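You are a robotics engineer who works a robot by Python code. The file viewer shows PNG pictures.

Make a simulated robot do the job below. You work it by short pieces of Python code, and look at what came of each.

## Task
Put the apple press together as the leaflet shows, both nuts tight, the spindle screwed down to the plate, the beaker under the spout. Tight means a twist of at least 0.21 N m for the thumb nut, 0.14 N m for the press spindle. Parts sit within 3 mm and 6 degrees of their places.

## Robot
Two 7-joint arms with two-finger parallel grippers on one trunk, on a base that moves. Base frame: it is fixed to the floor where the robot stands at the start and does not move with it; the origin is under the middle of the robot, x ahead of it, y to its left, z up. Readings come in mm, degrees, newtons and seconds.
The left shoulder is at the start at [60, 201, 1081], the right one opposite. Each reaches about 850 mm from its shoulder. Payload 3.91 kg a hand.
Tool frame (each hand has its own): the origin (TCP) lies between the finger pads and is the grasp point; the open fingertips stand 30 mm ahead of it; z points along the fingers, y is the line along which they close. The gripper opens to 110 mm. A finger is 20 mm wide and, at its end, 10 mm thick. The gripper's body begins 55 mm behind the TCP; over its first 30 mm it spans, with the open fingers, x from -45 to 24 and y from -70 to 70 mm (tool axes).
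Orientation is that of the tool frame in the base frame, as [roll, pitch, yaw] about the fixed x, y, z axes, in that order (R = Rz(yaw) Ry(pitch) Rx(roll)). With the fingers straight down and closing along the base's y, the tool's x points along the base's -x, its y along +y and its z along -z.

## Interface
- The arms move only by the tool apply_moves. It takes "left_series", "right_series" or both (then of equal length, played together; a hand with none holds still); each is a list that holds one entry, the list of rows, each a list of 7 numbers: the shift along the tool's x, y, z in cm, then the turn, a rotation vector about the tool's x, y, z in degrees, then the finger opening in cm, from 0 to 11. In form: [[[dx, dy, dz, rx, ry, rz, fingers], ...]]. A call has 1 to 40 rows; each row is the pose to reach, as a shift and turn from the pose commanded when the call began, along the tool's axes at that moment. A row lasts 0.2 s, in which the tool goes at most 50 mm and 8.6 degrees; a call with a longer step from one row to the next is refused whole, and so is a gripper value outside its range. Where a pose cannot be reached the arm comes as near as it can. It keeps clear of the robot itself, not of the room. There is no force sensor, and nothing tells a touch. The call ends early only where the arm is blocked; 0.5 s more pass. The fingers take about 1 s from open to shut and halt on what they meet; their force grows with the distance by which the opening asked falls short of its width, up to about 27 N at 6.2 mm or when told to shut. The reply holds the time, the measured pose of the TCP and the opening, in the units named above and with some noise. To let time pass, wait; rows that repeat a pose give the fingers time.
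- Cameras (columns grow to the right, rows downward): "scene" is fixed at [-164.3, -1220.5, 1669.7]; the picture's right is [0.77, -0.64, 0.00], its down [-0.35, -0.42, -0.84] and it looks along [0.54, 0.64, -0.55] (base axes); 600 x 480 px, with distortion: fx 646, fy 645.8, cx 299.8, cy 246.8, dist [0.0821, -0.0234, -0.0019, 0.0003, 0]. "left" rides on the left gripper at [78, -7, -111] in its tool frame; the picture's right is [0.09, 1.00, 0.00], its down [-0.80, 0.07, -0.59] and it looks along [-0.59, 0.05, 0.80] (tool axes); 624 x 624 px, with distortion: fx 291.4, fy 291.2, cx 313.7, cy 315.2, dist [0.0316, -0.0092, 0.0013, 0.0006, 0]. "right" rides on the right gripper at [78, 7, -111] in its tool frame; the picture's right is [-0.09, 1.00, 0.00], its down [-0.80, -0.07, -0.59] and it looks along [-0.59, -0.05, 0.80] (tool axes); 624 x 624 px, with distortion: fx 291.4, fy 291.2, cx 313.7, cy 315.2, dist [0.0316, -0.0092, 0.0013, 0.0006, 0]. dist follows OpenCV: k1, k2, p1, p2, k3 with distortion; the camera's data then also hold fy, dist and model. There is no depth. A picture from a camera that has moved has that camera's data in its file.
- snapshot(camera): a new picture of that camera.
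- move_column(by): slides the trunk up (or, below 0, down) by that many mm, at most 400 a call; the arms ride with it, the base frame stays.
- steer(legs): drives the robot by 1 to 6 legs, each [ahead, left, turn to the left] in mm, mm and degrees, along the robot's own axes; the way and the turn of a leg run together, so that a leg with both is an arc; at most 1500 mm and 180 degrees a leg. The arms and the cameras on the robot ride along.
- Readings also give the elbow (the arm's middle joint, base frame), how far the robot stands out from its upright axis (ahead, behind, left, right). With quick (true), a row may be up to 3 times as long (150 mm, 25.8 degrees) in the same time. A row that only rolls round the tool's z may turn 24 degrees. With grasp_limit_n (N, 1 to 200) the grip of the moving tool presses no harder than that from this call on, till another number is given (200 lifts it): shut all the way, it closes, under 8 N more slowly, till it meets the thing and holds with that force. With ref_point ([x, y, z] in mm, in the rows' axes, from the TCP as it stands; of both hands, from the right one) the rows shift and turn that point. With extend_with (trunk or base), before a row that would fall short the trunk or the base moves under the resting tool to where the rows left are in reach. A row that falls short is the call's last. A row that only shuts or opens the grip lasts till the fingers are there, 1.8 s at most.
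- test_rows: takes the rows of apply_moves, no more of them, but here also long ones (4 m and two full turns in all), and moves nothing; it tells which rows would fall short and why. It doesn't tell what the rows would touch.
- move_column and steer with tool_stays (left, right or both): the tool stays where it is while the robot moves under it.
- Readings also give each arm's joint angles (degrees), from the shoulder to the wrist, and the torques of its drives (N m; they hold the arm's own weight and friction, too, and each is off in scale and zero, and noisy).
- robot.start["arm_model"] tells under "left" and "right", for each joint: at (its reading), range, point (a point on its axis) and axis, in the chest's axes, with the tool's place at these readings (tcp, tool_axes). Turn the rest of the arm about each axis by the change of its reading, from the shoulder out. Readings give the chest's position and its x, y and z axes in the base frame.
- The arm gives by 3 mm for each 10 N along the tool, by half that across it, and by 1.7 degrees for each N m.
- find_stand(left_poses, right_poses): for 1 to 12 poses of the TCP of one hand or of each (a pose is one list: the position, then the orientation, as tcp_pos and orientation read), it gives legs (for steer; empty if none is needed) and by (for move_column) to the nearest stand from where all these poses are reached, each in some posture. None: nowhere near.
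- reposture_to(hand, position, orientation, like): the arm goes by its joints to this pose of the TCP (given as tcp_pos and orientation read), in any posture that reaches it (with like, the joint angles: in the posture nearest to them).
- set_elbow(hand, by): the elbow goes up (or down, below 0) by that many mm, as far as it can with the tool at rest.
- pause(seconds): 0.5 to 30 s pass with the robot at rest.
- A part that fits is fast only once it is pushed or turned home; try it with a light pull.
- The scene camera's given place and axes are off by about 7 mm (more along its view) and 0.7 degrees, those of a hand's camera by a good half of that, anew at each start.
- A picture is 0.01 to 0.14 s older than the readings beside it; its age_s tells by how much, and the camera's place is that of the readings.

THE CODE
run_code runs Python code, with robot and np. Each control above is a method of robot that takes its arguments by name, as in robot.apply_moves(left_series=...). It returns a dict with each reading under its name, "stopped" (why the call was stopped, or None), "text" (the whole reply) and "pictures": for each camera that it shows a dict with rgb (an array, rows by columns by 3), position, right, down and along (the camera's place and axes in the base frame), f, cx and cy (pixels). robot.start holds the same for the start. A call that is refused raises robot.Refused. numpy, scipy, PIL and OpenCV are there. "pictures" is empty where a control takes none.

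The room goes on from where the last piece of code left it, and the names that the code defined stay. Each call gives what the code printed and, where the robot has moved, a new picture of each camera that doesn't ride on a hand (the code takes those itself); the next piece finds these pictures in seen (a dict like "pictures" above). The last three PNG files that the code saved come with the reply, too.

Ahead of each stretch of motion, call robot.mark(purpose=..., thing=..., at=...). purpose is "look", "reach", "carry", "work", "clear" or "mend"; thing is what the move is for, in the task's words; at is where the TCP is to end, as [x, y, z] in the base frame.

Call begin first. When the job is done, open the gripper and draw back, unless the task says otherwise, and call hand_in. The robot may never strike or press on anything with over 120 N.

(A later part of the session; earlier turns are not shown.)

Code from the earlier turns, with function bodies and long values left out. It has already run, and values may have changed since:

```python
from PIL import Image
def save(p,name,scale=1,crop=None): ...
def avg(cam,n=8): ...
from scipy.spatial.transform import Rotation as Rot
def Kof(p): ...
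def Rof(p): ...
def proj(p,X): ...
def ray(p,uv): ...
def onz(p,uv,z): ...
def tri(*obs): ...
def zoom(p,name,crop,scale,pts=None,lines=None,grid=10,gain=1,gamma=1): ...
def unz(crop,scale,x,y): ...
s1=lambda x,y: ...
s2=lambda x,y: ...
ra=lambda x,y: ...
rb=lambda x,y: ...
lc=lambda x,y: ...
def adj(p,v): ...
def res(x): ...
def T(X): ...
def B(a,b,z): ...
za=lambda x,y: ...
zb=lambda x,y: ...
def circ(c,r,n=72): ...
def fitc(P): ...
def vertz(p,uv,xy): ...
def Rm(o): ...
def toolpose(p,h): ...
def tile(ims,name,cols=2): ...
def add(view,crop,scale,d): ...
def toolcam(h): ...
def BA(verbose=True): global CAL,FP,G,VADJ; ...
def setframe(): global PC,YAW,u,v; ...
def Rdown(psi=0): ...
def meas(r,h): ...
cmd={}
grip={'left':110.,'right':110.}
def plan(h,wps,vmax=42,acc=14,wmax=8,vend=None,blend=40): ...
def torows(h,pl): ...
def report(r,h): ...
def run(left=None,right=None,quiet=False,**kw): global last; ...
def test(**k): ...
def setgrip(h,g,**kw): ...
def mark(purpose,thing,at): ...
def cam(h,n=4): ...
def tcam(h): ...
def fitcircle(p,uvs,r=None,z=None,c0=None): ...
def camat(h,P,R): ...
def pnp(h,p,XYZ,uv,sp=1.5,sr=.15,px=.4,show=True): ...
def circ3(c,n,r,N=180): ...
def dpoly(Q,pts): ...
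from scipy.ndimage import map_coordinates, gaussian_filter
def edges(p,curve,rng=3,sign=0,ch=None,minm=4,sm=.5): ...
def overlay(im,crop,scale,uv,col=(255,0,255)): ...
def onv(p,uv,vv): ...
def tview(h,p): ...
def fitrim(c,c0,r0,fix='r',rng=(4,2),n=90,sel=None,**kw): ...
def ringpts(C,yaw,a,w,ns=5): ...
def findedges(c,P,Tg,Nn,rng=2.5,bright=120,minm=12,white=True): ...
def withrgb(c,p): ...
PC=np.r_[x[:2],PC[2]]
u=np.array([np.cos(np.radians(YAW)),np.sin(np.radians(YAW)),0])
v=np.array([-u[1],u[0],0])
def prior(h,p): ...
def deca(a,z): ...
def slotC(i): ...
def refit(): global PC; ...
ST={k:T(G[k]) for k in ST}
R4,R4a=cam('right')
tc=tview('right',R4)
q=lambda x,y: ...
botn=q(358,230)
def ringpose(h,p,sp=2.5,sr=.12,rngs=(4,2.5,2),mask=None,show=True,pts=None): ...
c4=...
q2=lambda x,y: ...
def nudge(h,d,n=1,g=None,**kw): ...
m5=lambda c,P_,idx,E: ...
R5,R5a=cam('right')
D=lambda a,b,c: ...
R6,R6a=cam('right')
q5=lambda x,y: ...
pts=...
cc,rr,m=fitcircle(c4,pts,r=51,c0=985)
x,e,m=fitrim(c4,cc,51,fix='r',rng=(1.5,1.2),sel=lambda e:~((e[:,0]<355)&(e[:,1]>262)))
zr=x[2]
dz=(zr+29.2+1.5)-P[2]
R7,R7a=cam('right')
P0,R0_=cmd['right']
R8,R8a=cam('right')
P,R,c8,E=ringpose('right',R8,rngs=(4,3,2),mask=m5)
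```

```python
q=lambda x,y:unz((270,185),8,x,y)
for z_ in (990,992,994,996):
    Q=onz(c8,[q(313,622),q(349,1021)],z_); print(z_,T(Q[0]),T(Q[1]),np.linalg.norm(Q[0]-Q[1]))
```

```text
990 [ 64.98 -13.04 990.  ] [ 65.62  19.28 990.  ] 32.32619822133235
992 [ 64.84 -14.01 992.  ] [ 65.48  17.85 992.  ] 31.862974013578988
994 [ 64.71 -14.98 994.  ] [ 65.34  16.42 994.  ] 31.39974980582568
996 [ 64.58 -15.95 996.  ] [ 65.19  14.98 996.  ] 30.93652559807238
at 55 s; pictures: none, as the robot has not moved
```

```python
PLACED=[5]; INRACK=[k for k in ST if k!='b1']; ZTOP=914.5; LST=108.3; FT=29.2
def slotaz(i): return np.radians(180+36*i)
PSI={0:90,1:-54,2:-18,3:18,4:54,5:90,6:-54,7:-18,8:18,9:54}
def Tn(X): X=np.atleast_2d(X); return np.c_[(X-PC)@u,(X-PC)@v,X[:,2]]
def dcyl(Q,c,r,z1,z0=-1e3): 
    a=np.linalg.norm(Q[:,:2]-np.array(c[:2]),axis=1)-r; b=np.maximum(Q[:,2]-z1,z0-Q[:,2]); return np.where((a<0)&(b<0),np.maximum(a,b),np.hypot(np.maximum(a,0),np.maximum(b,0)))
def dbox(Q,c,az,hr,ht,z1,z0=-1e3):
    w=Q[:,:2]-np.array(c[:2]); a=np.abs(w@[np.cos(az),np.sin(az)])-hr; b=np.abs(w@[-np.sin(az),np.cos(az)])-ht; cc=np.maximum(Q[:,2]-z1,z0-Q[:,2])
    M=np.c_[a,b,cc]; return np.where((M<0).all(1),M.max(1),np.linalg.norm(np.maximum(M,0),axis=1))
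EXTRA={'sl1':lambda Q:dcyl(Q,(60,-240),10,930),'sl2':lambda Q:dcyl(Q,(60,-310),10,930),'sp':lambda Q:dcyl(Q,(61,-415.4),26,902)}
def obstacles():
    O={'postR':lambda Q:dcyl(Q,(-1,-115),4.5,1052),'postL':lambda Q:dcyl(Q,(-1,115),4.5,1052),'footR':lambda Q:dcyl(Q,(-1,-115),12,913),'footL':lambda Q:dcyl(Q,(-1,115),12,913),
       'bag':lambda Q:dcyl(Q,(0.5,-.5),52,987.5),'bowl':lambda Q:dcyl(Q,(0,0),95,904),'ring':lambda Q:dcyl(Q,(0,0),77,911.5),'beaker':lambda Q:dcyl(Q,(-128,0),27,885),
       'leaf':lambda Q:np.maximum.reduce([(125-Q[:,0])*.878+(Q[:,2]-800)*.478,Q[:,1]+7,-425-Q[:,1],Q[:,2]-1068])}
    for i in PLACED: O['slot%d'%i]=lambda Q,i=i:dbox(Q,T(slotC(i)),slotaz(i),5,15.5,996)
    for k in INRACK: O[k]=lambda Q,k=k:dbox(Q,ST[k],0,15.5,5,914.5)
    O.update(EXTRA); return O
def boxpts(x,y,z,s=6):
    ax=[np.linspace(a,b,max(2,int(np.ceil((b-a)/s))+1)) for a,b in (x,y,z)]; g=np.stack(np.meshgrid(*ax),-1).reshape(-1,3)
    m=np.zeros(len(g),bool)
    for j,(a,b) in enumerate((x,y,z)): m|=np.isclose(g[:,j],a)|np.isclose(g[:,j],b)
    return g[m]
BODY=np.r_[boxpts((-45,24),(-70,70),(-115,-55),8),boxpts((55,110),(-30,30),(-150,-88),10),boxpts((-45,45),(-45,45),(-250,-115),12)]
def handpts(g): return np.r_[BODY,np.concatenate([np.r_[boxpts((-10,10),(g/2,g/2+10),(5,FT),5),boxpts((-10,10),(g/2,g/2+17),(-55,5),6)]*[1,s,1] for s in(1,-1)])]
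def clear(h,pl,held=None,gmin=0,skip=(),show=True,thr=12):
    O=obstacles(); best={}; prev=(cmd[h][0],cmd[h][1],grip[h])
    for n,row in enumerate(pl):
        for f in (.33,.66,1):
            P=prev[0]+(row[0]-prev[0])*f; R=prev[1]@Rot.from_rotvec(f*Rot.from_matrix(prev[1].T@row[1]).as_rotvec()).as_matrix(); g=max(gmin,prev[2]+(row[2]-prev[2])*f)
            pts=handpts(g) if held is None else np.r_[handpts(g),held]; Q=Tn(P+pts@R.T)
            for k,o in O.items():
                if k in skip: continue
                d=o(Q).min()
                if d<best.get(k,(1e9,))[0]: best[k]=(round(float(d),1),n)
        prev=row
    if show: print('clearance',{k:b for k,b in best.items() if b[0]<thr})
    return min(b[0] for b in best.values())
DG=12.; ZG=ZTOP+FT-DG; ZB=FT-DG+LST
def fetch_plan(k,i):
    t=T(cmd['right'][0]); s=ST[k]; psi=PSI[i]
    via={5:[(75,-125,1045)],4:[(68,-125,1045)],3:[(55,-110,1045)],6:[(-55,-105,1045)],7:[(-58,-105,1045)]}.get(i,[(-75,-125,1040)])
    w=[dict(p=B(t[0],t[1],1046),b=11,g=19,v=30)]
    tot=[t]+[np.array(a) for a in via]+[np.array([s[0],s[1],1000])]; Ls=np.cumsum([np.linalg.norm((tot[j+1]-tot[j])[:2]) for j in range(len(tot)-1)])
    for a,l in zip(via,Ls): w.append(dict(p=B(*a),R=Rdown(psi*(1-l/Ls[-1])),b=45,g=24))
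    w+=[dict(p=B(s[0]+.3,s[1],992),R=Rdown(0),g=26,b=32),dict(p=B(s[0]+.3,s[1],ZG),g=24,v=24)]
    return plan('right',w,vmax=46,acc=16,wmax=8.3)
def carry_plan(k,i,off=(0,0),gap=6):
    t=T(cmd['right'][0]); sc=T(slotC(i))+[off[0],off[1],0]; psi=PSI[i]; er=np.array([np.cos(slotaz(i)),np.sin(slotaz(i)),0]); zlo=PC[2]+ZB
    w=[dict(p=B(t[0],t[1],zlo+12),b=14)]
    if i in (6,7):
        w=[dict(p=B(t[0],t[1],zlo+25),b=24),dict(p=B(-60,-110,zlo+100),R=Rdown(psi*.6),b=50),dict(p=B(sc[0],sc[1],zlo+102),R=Rdown(psi),b=13),dict(p=B(sc[0],sc[1],zlo+gap),v=28)]
    else:
        via={8:[(-108,-30),(-80,72)],9:[(-112,-20)],4:[(10,-205),(72,-125)],3:[(-55,-120),(-10,-80)],2:[(-55,-115)],1:[(-85,-90)],0:[(-105,-70)]}[i]
        e=sc+er*{3:6,0:22}.get(i,14); tot=[t[:2]]+[np.array(a) for a in via]+[e[:2]]; Ls=np.cumsum([np.linalg.norm(tot[j+1]-tot[j]) for j in range(len(tot)-1)])
        for a,l in zip(via,Ls): w.append(dict(p=B(a[0],a[1],zlo+36),R=Rdown(psi*min(1,1.1*l/Ls[-1])),b=40))
        w+=[dict(p=B(e[0],e[1],zlo+34),R=Rdown(psi),b=10),dict(p=B(sc[0],sc[1],zlo+24),b=6,v=20),dict(p=B(sc[0],sc[1],zlo+gap),v=14)]
    return plan('right',w,vmax=44,acc=15,wmax=8.3)
HELD=boxpts((-15.5,15.5),(-5,5),(FT-DG,ZB),4)
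ORDER=list(zip(['b2','b3','b4','b5','f1','f2','f3','f4','f5'],[6,7,8,9,4,3,2,1,0]))
import copy
sv=(copy.deepcopy(cmd),dict(grip),list(PLACED),list(INRACK)); prev=5
for k,i in ORDER:
    p1=fetch_plan(k,prev); print(k,i,len(p1),end=' '); clear('right',p1)
    cmd['right']=list(p1[-1][:2]); grip['right']=0; INRACK.remove(k)
    p2=carry_plan(k,i); print('   carry',len(p2),end=' '); clear('right',p2,HELD,9)
    PLACED.append(i); cmd['right']=[slotC(i)*[1,1,0]+[0,0,1018],p2[-1][1]]; grip['right']=18; prev=i
cmd,grip,PLACED,INRACK=sv
```

```text
b2 6 16 clearance {'bag': (6.1, 0), 'slot5': (3.0, 0), 'b2': (7.0, 15)}
   carry 17 clearance {'bag': (7.0, 16), 'ring': (6.0, 16), 'slot5': (6.8, 13)}
b3 7 14 clearance {'bag': (6.2, 0), 'slot6': (4.1, 0), 'b3': (7.0, 13)}
   carry 18 clearance {'bag': (7.4, 14), 'ring': (6.0, 17), 'slot6': (6.9, 14)}
b4 8 15 clearance {'bag': (6.3, 0), 'slot7': (4.1, 0), 'b4': (7.0, 14)}
   carry 18 clearance {'bag': (7.7, 16), 'ring': (6.0, 17), 'slot7': (7.0, 16)}
b5 9 16 clearance {'bag': (6.3, 0), 'slot8': (4.1, 0), 'b5': (7.0, 15)}
   carry 18 clearance {'bag': (7.8, 17), 'ring': (6.0, 17), 'slot8': (7.0, 16)}
f1 4 12 clearance {'bag': (5.9, 0), 'slot9': (4.1, 0), 'f1': (7.0, 11)}
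   carry 14 clearance {'bag': (6.4, 12), 'ring': (6.0, 13), 'slot5': (7.0, 12)}
f2 3 12 clearance {'bag': (6.4, 0), 'slot4': (4.1, 0), 'f2': (7.0, 11)}
   carry 13 clearance {'postR': (10.7, 9), 'bag': (6.5, 12), 'ring': (6.0, 12), 'slot4': (7.0, 11)}
f3 2 12 clearance {'postR': (4.4, 3), 'bag': (6.5, 0), 'slot3': (4.1, 0), 'f3': (7.0, 11)}
   carry 13 clearance {'bag': (6.8, 12), 'ring': (6.0, 12), 'slot3': (7.0, 11)}
f4 1 13 clearance {'bag': (6.0, 0), 'slot2': (4.1, 0), 'f4': (7.0, 12)}
   carry 15 clearance {'bag': (7.2, 13), 'ring': (6.0, 14), 'slot2': (7.0, 13)}
f5 0 14 clearance {'bag': (6.2, 0), 'slot1': (4.1, 0), 'f5': (7.0, 13)}
   carry 19 clearance {'bag': (7.6, 17), 'ring': (6.0, 18), 'slot9': (7.0, 17), 'slot1': (7.0, 17)}
at 55 s; pictures: none, as the robot has not moved
```

```python
def occl_mask(h):
    def m(c,P_,idx,E):
        C=T(c['position']); Q=Tn(P_); ok=np.ones(len(Q),bool)
        for z_ in np.arange(PC[2]+1,998,3.):
            X=Q+(C-Q)*((z_-Q[:,2])/(C[2]-Q[:,2]))[:,None]
            if z_<989: ok&=np.linalg.norm(X[:,:2],axis=1)>(54 if z_>PC[2]+8 else 53)
            for i in PLACED: ok&=dbox(X,T(slotC(i)),slotaz(i),5,15.5,997)>1.8
        for z_ in np.arange(PC[2],1053,6.):
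            X=Q+(C-Q)*((z_-Q[:,2])/(C[2]-Q[:,2]))[:,None]
            for s_ in(-115,115): ok&=np.linalg.norm(X[:,:2]-[-1,s_],axis=1)>8
        ok&=~((E[:,0]>297)&(E[:,0]<324)&(E[:,1]>200)); ok&=~((E[:,0]>255)&(E[:,0]<370)&(E[:,1]>258)); ok&=E[:,1]<345
        return ok
    return m
def stavefoot(p):
    img=gaussian_filter(p['rgb'].astype(float),(.4,.4,0)); br=img[...,0]-img[...,2]
    ys=np.arange(213,224); xs=np.arange(298,328,.1); cs=[]
    for y in ys:
        pr=map_coordinates(br,[np.full(len(xs),y),xs],order=1); ref=np.median(pr[(xs>309)&(xs<315)]); k=np.argmin(abs(xs-312)); a=k;b=k
        while a>0 and pr[a]>ref*.5: a-=1
        while b<len(xs)-1 and pr[b]>ref*.5: b+=1
        cs.append((xs[a],xs[b]))
    cs=np.array(cs); xc=np.median(cs.mean(1))+.4; wd=np.median(cs[:,1]-cs[:,0])
    yy=np.arange(218,192,-.1); pr=np.mean([map_coordinates(br,[yy,np.full(len(yy),xc+d)],order=1) for d in(-1,0,1)],0)
    k=0
    while k<len(yy)-1 and pr[k]>.5*np.median(pr[max(0,k-45):max(1,k-15)]): k+=1
    return np.array([xc,yy[k]]),wd
print(stavefoot(R4),stavefoot(R5),botn)
def measure_stave(i,zb,name='b.png',show=True):
    p,pa=cam('right',3); P,R,c,E=ringpose('right',p,rngs=(4.5,3,2),mask=occl_mask('right'))
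    f,wd=stavefoot(p); X=P+R@onz(tcam('right'),f,zb); ex=R[:,0].copy(); ex[2]=0; ey=R[:,1].copy(); ey[2]=0
    d=slotC(i)+15.35*ex-X; print('foot px',f,'width',round(wd,1),'need tang',round(d@ex,2),'radial',round(d@ey,2),'gap',round(-d[2],1))
    if name:
        crop=(200,110,430,330); im=overlay(zoom(c,None,crop,3.5,gamma=.75),crop,3.5,E); crop=(285,185,345,240); im2=overlay(zoom(c,None,crop,12,gamma=.7),crop,12,[f],(0,255,255)); tile([im,im2],name)
    return d,P,R,c
def fetch(k,i,prev):
    p1=fetch_plan(k,prev)
    if prev==3: pass
    assert clear('right',p1,show=False)>2.5
    mark("reach","stave",B(*ST[k][:2],ZG)); r=run(right=p1,quiet=True); assert not r['stopped']; z1=r['right_tcp_pos'][2]
    r=setgrip('right',0,quiet=True); p,_=cam('right',1); zg=np.mean([z1,r['right_tcp_pos'][2],toolpose(p,'right')[0][2],ZG])
    print('grip',r['right_grip_width'],'z',zg); assert 7<r['right_grip_width']<11
    INRACK.remove(k); p2=carry_plan(k,i,OFF.get(i,(0,0))); assert clear('right',p2,HELD,9,show=False)>4
    mark("carry","stave",B(*T(slotC(i))[:2],1018)); r=run(right=p2); assert not r['stopped']
    return zg-ZTOP+LST
OFF={}
zb=fetch('b2',6,5); print(zb)
d,P,R,c=measure_stave(6,zb)
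```

```text
(array([311.95, 205.9 ]), np.float64(13.50000000000307)) (array([311.9, 205.9]), np.float64(13.400000000003047)) (312.04545454545456, 205.4090909090909)
grip 8.9 z 930.9737170743656
rows 17 clock 64.0
right T=[  50.63   37.08 1043.  ] psi=-54.0 err=[-1.23 -0.6  -0.02] rot=[-0.1  0.3  0. ] grip=8.9 q=[-19.1, 49.5, 22.8, 71.1, -34.1, 77.6, 102.2] tq=[-6.96, -23.34, 3.5, -4.88, 0.07, -0.04, 0.02]
124.77371707436559
ringpose [  49.25   37.82 1042.89] minus cmd [-2.61  0.14 -0.13] rot [-0.08  0.24 -0.04] n 83 med 0.08 bloom 0.62
foot px [313.1 201.4] width 15.5 need tang -2.98 radial 1.52 gap 6.6
at 64 s; pictures: scene, b.png
```

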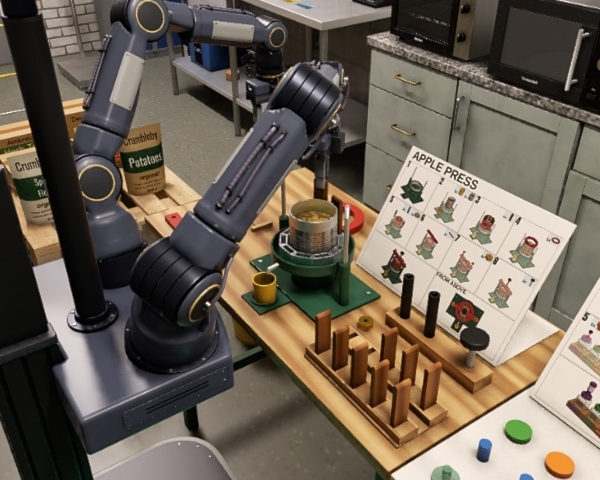

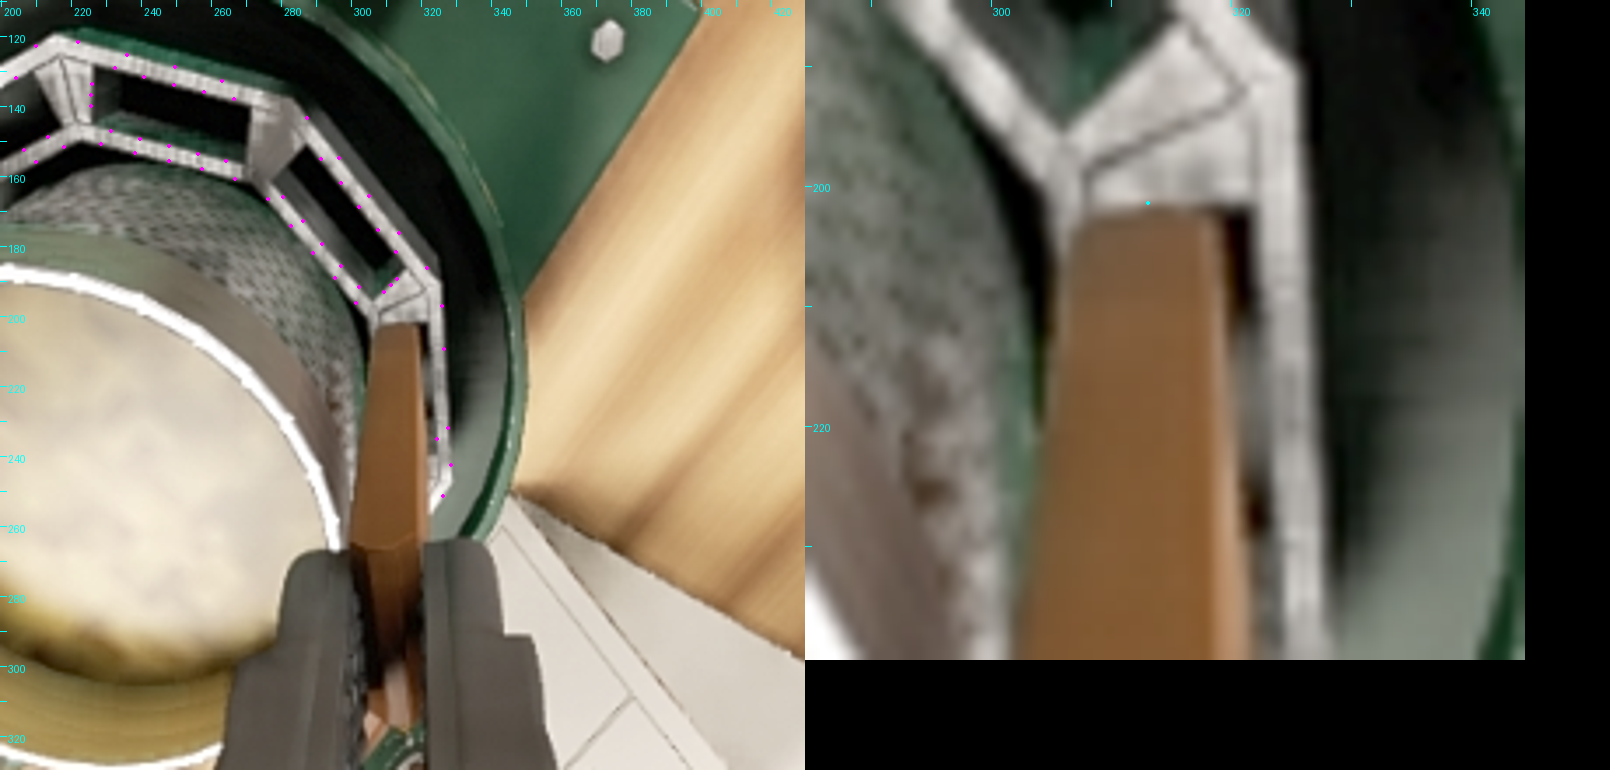

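```python
_sf=stavefoot
def stavefoot(p):
    f,wd=_sf(p); return np.array([f[0]-.4-wd/2+7.15,f[1]+(.25 if p['rgb'][int(f[1])-1,312].mean()>140 else -.2)]),wd
def lat(d,k=1): return np.array([d[0],d[1],0])*k
def step(dxy,dz,n=2,g=0,**kw):
    P0,R0_=cmd['right']
    rows=[(P0+dxy+np.array([0,0,dz*((j+1)/n)**(1.5 if np.linalg.norm(dxy)>.3 else 1)]),R0_,g) for j in range(n)]
    return run(right=rows,**kw)
d,P,R,c=measure_stave(6,zb,None)
n_=np.linalg.norm(d[:2]); r=step(lat(d,max(0,n_-.6)/n_),d[2]+2.5,2)
d,P,R,c=measure_stave(6,zb)
```

```text
ringpose [  49.24   37.82 1042.85] minus cmd [-2.62  0.14 -0.17] rot [-0.08  0.24 -0.03] n 82 med 0.09 bloom 0.63
foot px [312.1  201.75] width 15.5 need tang -2.79 radial 2.34 gap 6.6
rows 2 clock 64.9
right T=[  53.33   35.37 1038.  ] psi=-54.0 err=[-1.47 -1.57 -0.94] rot=[-0.1  0.3  0. ] grip=8.9 q=[-18.9, 50.1, 22.6, 70.7, -34.2, 77.3, 101.8] tq=[-6.71, -23.64, 3.69, -5.15, 0.02, 0.05, -0.02]
ringpose [  52.9    36.87 1038.66] minus cmd [-1.91 -0.07 -0.28] rot [-0.06  0.29 -0.05] n 80 med 0.14 bloom 0.65
foot px [311.9 201.3] width 15.8 need tang -0.32 radial 0.12 gap 2.4
at 65 s; pictures: scene, b.png
```

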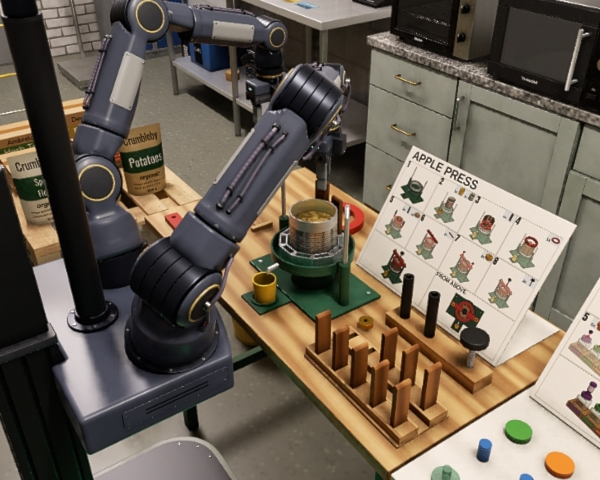

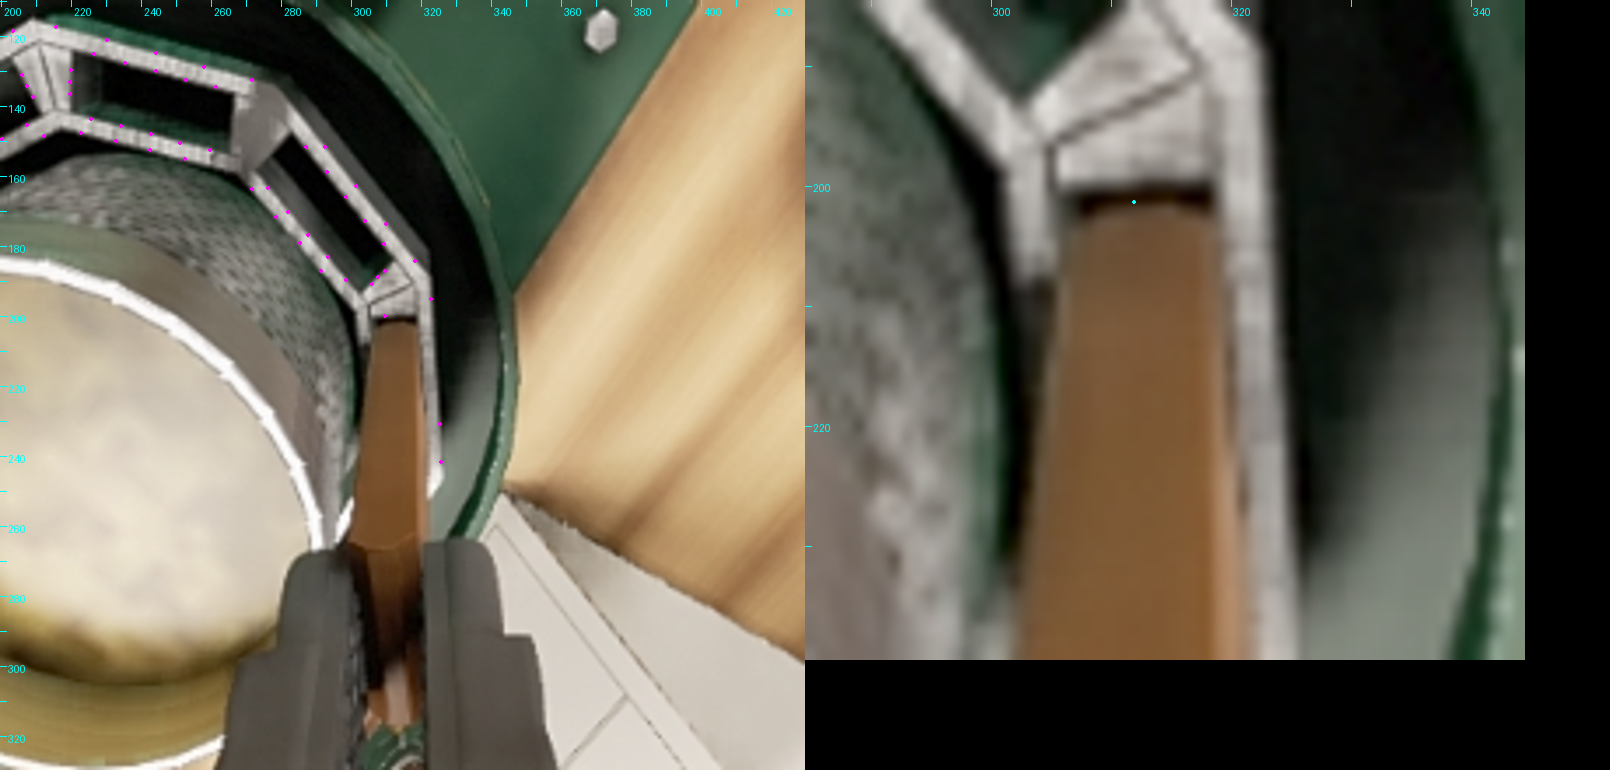

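```python
def topends(p):
    g=gaussian_filter(p['rgb'].astype(float),(.5,.5,0)); return g[255:325,303:320]
def insert(i,zb,d,c0):
    r=step(lat(d,.8),d[2]-5.5,3,quiet=True)
    p,pa=cam('right',2); P,R,c,E=ringpose('right',p,rngs=(4,3,2),mask=occl_mask('right'))
    dz=P[2]-cmd['right'][0][2]; print('depth',round(PC[2]-(P[2]-zb),1),'tq',r['right_joint torques'])
    tile([zoom(c0,None,(280,185,350,330),5,gamma=.7),zoom(c,None,(280,185,350,330),5,gamma=.7)],'a.png')
    return dz<1.9,P,R,c
def finish(i,P,cprev=None):
    dz=(987.5+FT+1.2)-P[2]; r=step(np.zeros(3),dz,3,quiet=True); assert not r['stopped']
    mark("clear","stave",B(*T(slotC(i))[:2],1046)); r=setgrip('right',18,quiet=True); PLACED.append(i)
    p,pa=cam('right',2); P,R,c,E=ringpose('right',p,rngs=(4,3,2),mask=occl_mask('right'))
    cs=slotC(i)*[1,1,0]+[0,0,995.5]; et=np.cross([0,0,1],np.cos(slotaz(i))*u+np.sin(slotaz(i))*v)
    return zoom(c,None,(280,185,350,330),5,gamma=.7,pts=[cs+15.5*et,cs-15.5*et])
ok,P,R,c2_=insert(6,zb,d,c)
if ok: finish(6,P).save('b.png')
```

```text
ringpose [  53.7    36.34 1029.59] minus cmd [-1.33 -0.45 -1.44] rot [ 0.03  0.39 -0.02] n 75 med 0.07 bloom 0.66
depth 6.7 tq [-7.15, -23.12, 2.99, -5.49, -0.23, 0.12, 0.01]
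ringpose [  53.78   36.24 1018.49] minus cmd [-1.26 -0.55 -0.85] rot [-0.09  0.37 -0.04] n 80 med 0.1 bloom 0.7
at 68 s; pictures: scene, a.png, b.png
```

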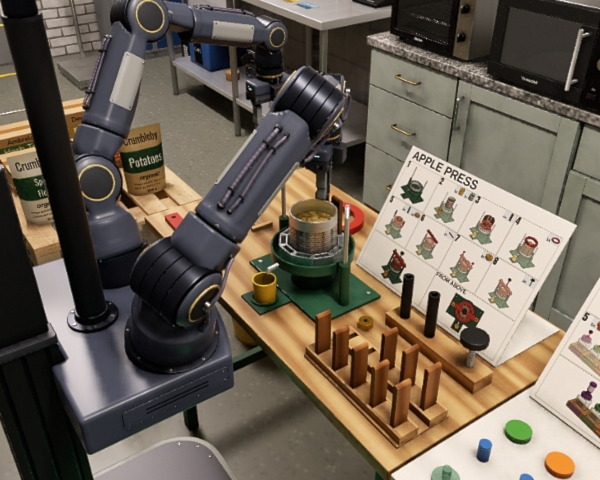

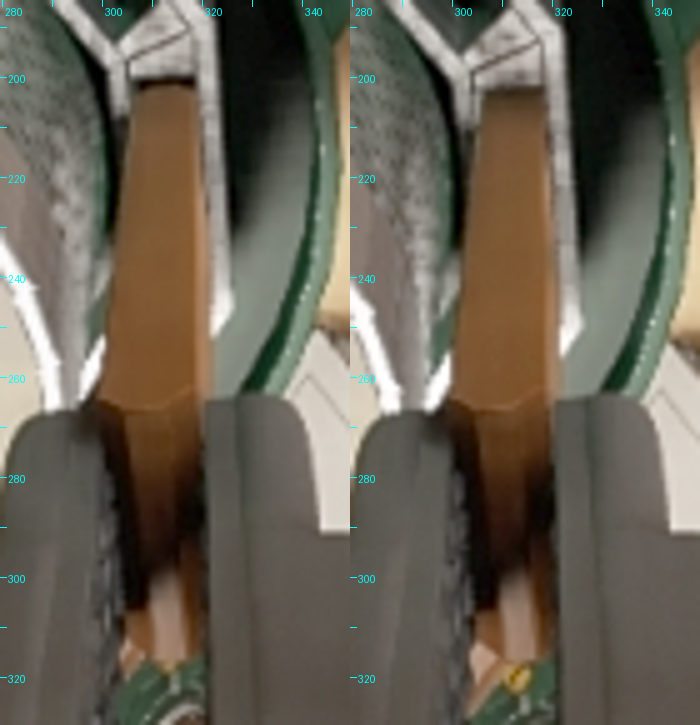

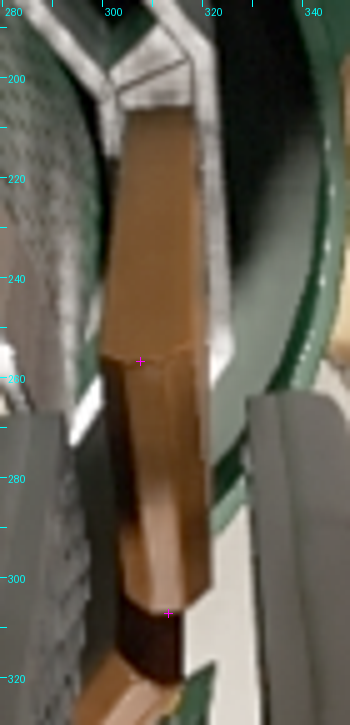

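```python
def topshift(a,b):
    f=lambda p:np.gradient(gaussian_filter(p['rgb'].astype(float),(.6,.6,0))[:,307:315].mean(1),axis=0)
    A,Bm=f(a),f(b); sc=[]
    for s_ in range(-3,10):
        x=np.r_[A[258:272],A[308:322]].ravel(); y=np.r_[Bm[258+s_:272+s_],Bm[308+s_:322+s_]].ravel(); sc.append(x@y/np.linalg.norm(x)/np.linalg.norm(y))
    k=int(np.argmax(sc)); return k-3,round(sc[k],2)
print(topshift(c,c2_))
def place(i,zb):
    d,P,R,c=measure_stave(i,zb,'c.png')
    ex=R[:,0]; ey=R[:,1]
    if np.linalg.norm(d[:2])>6 or not(2<-d[2]<10): print('far off'); return False
    if abs(d@ex)>.9 or abs(d@ey)>1.6:
        n_=np.linalg.norm(d[:2]); step(lat(d,max(.5,(n_-.6)/n_)),d[2]+2.5,2,quiet=True)
        d,P,R,c=measure_stave(i,zb,'c.png')
        if np.linalg.norm(d[:2])>2: print('still off'); return False
    ok,P,R,c2=insert(i,zb,d,c); sh=topshift(c,c2); print('shift',sh)
    if not ok or sh[0]>1: print('NOT IN'); return False
    print('final cmd offset',T(cmd['right'][0])[:2]-T(slotC(i))[:2])
    im=finish(i,P); tile([Image.open('a.png'),im],'a.png'); return True
OFF={i:(2.8,0) for i in range(10)}
zb=fetch('b3',7,6); print(place(7,zb))
```

```text
(5, np.float64(0.76))
Traceback (most recent call last):
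  File "code55", line 22, in <module>
    zb=fetch('b3',7,6); print(place(7,zb))
  File "code52", line 39, in fetch
    assert clear('right',p1,show=False)>2.5
           ^^^^^^^^^^^^^^^^^^^^^^^^^^^^^^^^
AssertionError
at 68 s; pictures: none, as the robot has not moved
```

```python
def topshift(a,b):
    f=lambda p:np.gradient(gaussian_filter(p['rgb'].astype(float),(.6,.6,0))[:,304:316].mean(2),axis=0)
    A,Bm=f(a),f(b); sc=[]
    for s_ in range(-3,10):
        x=A[257:274].ravel(); y=Bm[257+s_:274+s_].ravel(); sc.append(x@y/np.linalg.norm(x)/np.linalg.norm(y))
    k=int(np.argmax(sc)); return k-3,round(sc[k],2)
print(topshift(c,c2_),topshift(R5,R6))
def fetch(k,i,prev):
    p1=fetch_plan(k,prev); clear('right',p1,thr=9)
    assert clear('right',p1,show=False,skip=('slot%d'%prev,))>3.5 and clear('right',p1,show=False)>0
    mark("reach","stave",B(*ST[k][:2],ZG)); r=run(right=p1,quiet=True); assert not r['stopped']; z1=r['right_tcp_pos'][2]
    r=setgrip('right',0,quiet=True); p,_=cam('right',1); zg=np.mean([z1,r['right_tcp_pos'][2],toolpose(p,'right')[0][2],ZG])
    print('grip',r['right_grip_width'],'z',zg); assert 7<r['right_grip_width']<11
    INRACK.remove(k); p2=carry_plan(k,i,OFF.get(i,(0,0))); assert clear('right',p2,HELD,9,thr=6)>3.3
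    mark("carry","stave",B(*T(slotC(i))[:2],1018)); r=run(right=p2); assert not r['stopped']
    return zg-ZTOP+LST
zb=fetch('b3',7,6); print(place(7,zb))
```

```text
(0, np.float64(0.98)) (0, np.float64(0.98))
clearance {'bag': (7.5, 0), 'slot6': (2.0, 0), 'b3': (7.0, 13)}
grip 9.0 z 932.5627058338519
clearance {'slot6': (4.7, 14)}
rows 18 clock 76.5
right T=[  22.54   59.59 1044.6 ] psi=-18.0 err=[-0.07 -1.38  1.58] rot=[-0.22  0.28  0.  ] grip=8.9 q=[-17.5, 50.4, 31.9, 74.5, -39.6, 79.3, 74.3] tq=[-6.32, -23.21, 4.33, -4.61, 0.03, -0.06, 0.01]
ringpose [  21.26   60.72 1044.74] minus cmd [-1.35 -0.25  1.72] rot [-0.19  0.31 -0.03] n 86 med 0.1 bloom 0.59
foot px [311.6 201.1] width 17.5 need tang -0.13 radial 0.57 gap 6.9
ringpose [  21.93   61.15 1030.89] minus cmd [-0.92 -0.21  0.3 ] rot [-0.28  0.35 -0.07] n 87 med 0.17 bloom 0.61
depth 7.0 tq [-6.98, -23.59, 4.34, -4.51, 0.1, -0.15, 0.0]
shift (0, np.float64(0.95))
final cmd offset [3.04 0.4 ]
ringpose [  21.93   60.52 1017.24] minus cmd [-0.92 -0.84 -0.36] rot [-0.04  0.08 -0.11] n 81 med 0.12 bloom 0.71
True
at 79 s; pictures: scene, c.png, a.png
```

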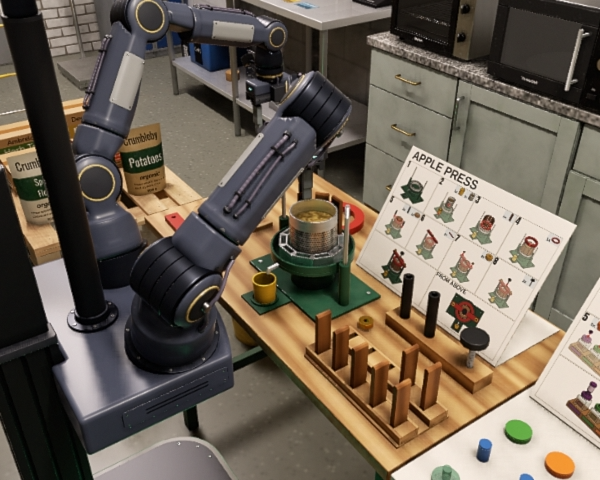

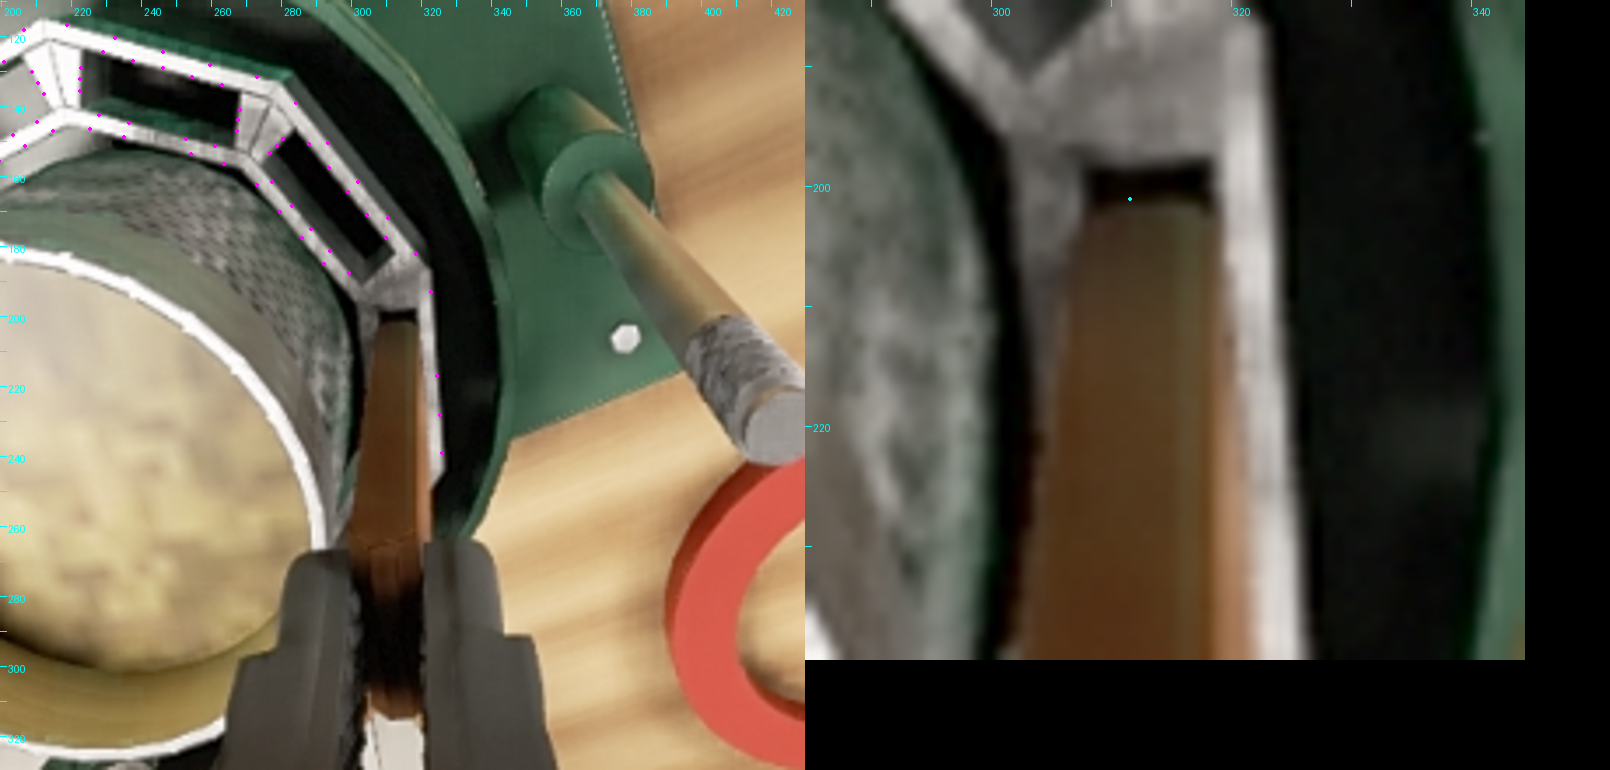

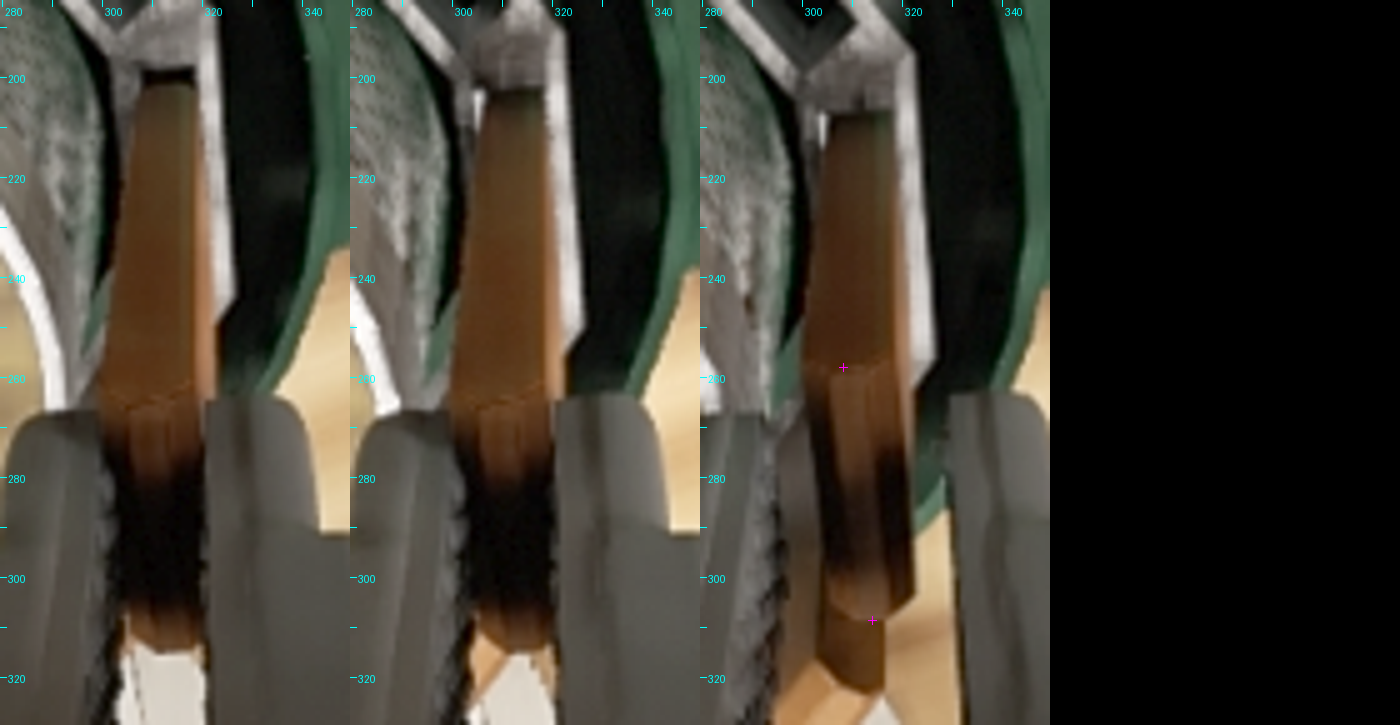

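```python
def stavefoot(p):
    f,wd=_sf(p); return np.array([312.0,f[1]+(.25 if p['rgb'][int(f[1])-1,312].mean()>140 else -.2)]),wd
OFF={i:(2.8,0.3) for i in range(10)}
zb=fetch('b4',8,7); ok=place(8,zb); print(ok)
if ok:
    Image.open('a.png').save('a1.png')
    zb=fetch('b5',9,8); print(place(9,zb))
```

```text
clearance {'bag': (5.9, 0), 'slot7': (2.8, 0), 'b4': (7.0, 14)}
grip 9.1 z 931.1735628678134
clearance {'slot7': (4.3, 17)}
rows 18 clock 88.8
right T=[ -16.99   59.48 1043.2 ] psi=17.9 err=[ 0.01 -1.78  0.18] rot=[-0.16 -0.16 -0.1 ] grip=9.1 q=[-13.1, 48.6, 41.0, 83.8, -44.1, 78.5, 46.7] tq=[-6.18, -21.33, 4.76, -4.82, -0.01, 0.05, 0.03]
ringpose [ -19.15   60.54 1043.07] minus cmd [-2.14 -0.73  0.05] rot [-0.07 -0.03  0.07] n 89 med 0.1 bloom 0.5
foot px [312.  200.5] width 17.0 need tang -1.35 radial 0.56 gap 6.6
ringpose [ -17.4    61.24 1039.51] minus cmd [-1.04 -0.58  0.57] rot [-0.09 -0.07 -0.  ] n 87 med 0.11 bloom 0.52
foot px [312. 201.] width 17.0 need tang 0.97 radial 0.51 gap 3.0
ringpose [ -19.32   61.52 1030.3 ] minus cmd [-2.1  -0.45 -0.13] rot [-0.05 -0.01 -0.02] n 91 med 0.13 bloom 0.54
depth 6.2 tq [-6.04, -22.07, 4.76, -4.14, -0.02, -0.06, 0.04]
shift (0, np.float64(0.98))
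final cmd offset [2.59 1.01]
ringpose [ -18.83   61.97 1016.82] minus cmd [-1.61 -0.01 -1.21] rot [-0.14  0.01  0.02] n 84 med 0.12 bloom 0.65
True
clearance {'bag': (6.4, 0), 'slot8': (3.9, 0), 'b5': (7.0, 15)}
grip 8.6 z 931.5628469131661
clearance {'bag': (5.7, 16), 'slot8': (4.8, 16)}
rows 18 clock 102.0
right T=[ -48.55   36.72 1041.9 ] psi=53.9 err=[ 0.51 -1.26 -1.12] rot=[ 0.08 -0.06 -0.1 ] grip=8.6 q=[-6.3, 45.6, 48.8, 93.1, -46.6, 78.1, 15.7] tq=[-6.42, -18.4, 4.95, -4.31, 0.12, 0.11, -0.03]
ringpose [ -50.89   36.86 1042.58] minus cmd [-1.83 -1.12 -0.44] rot [ 0.03 -0.01  0.02] n 98 med 0.09 bloom 0.52
foot px [312.  205.7] width 14.6 need tang 2.13 radial 1.4 gap 5.7
ringpose [ -52.35   36.61 1039.53] minus cmd [-1.47 -0.68 -0.29] rot [ 0.06 -0.03  0.03] n 93 med 0.09 bloom 0.52
foot px [312.  205.7] width 14.2 need tang 1.17 radial 0.37 gap 2.6
ringpose [ -53.19   35.27 1032.22] minus cmd [-1.52 -1.43  0.54] rot [0.06 0.05 0.04] n 91 med 0.07 bloom 0.53
depth 4.7 tq [-5.39, -18.77, 4.93, -4.03, -0.03, -0.05, 0.0]
shift (0, np.float64(0.99))
final cmd offset [ 0.19 -0.97]
ringpose [ -53.11   35.42 1017.26] minus cmd [-1.44 -1.28 -0.1 ] rot [-0.01 -0.01  0.05] n 90 med 0.07 bloom 0.56
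True
at 106 s; pictures: scene, a1.png, c.png, a.png
```

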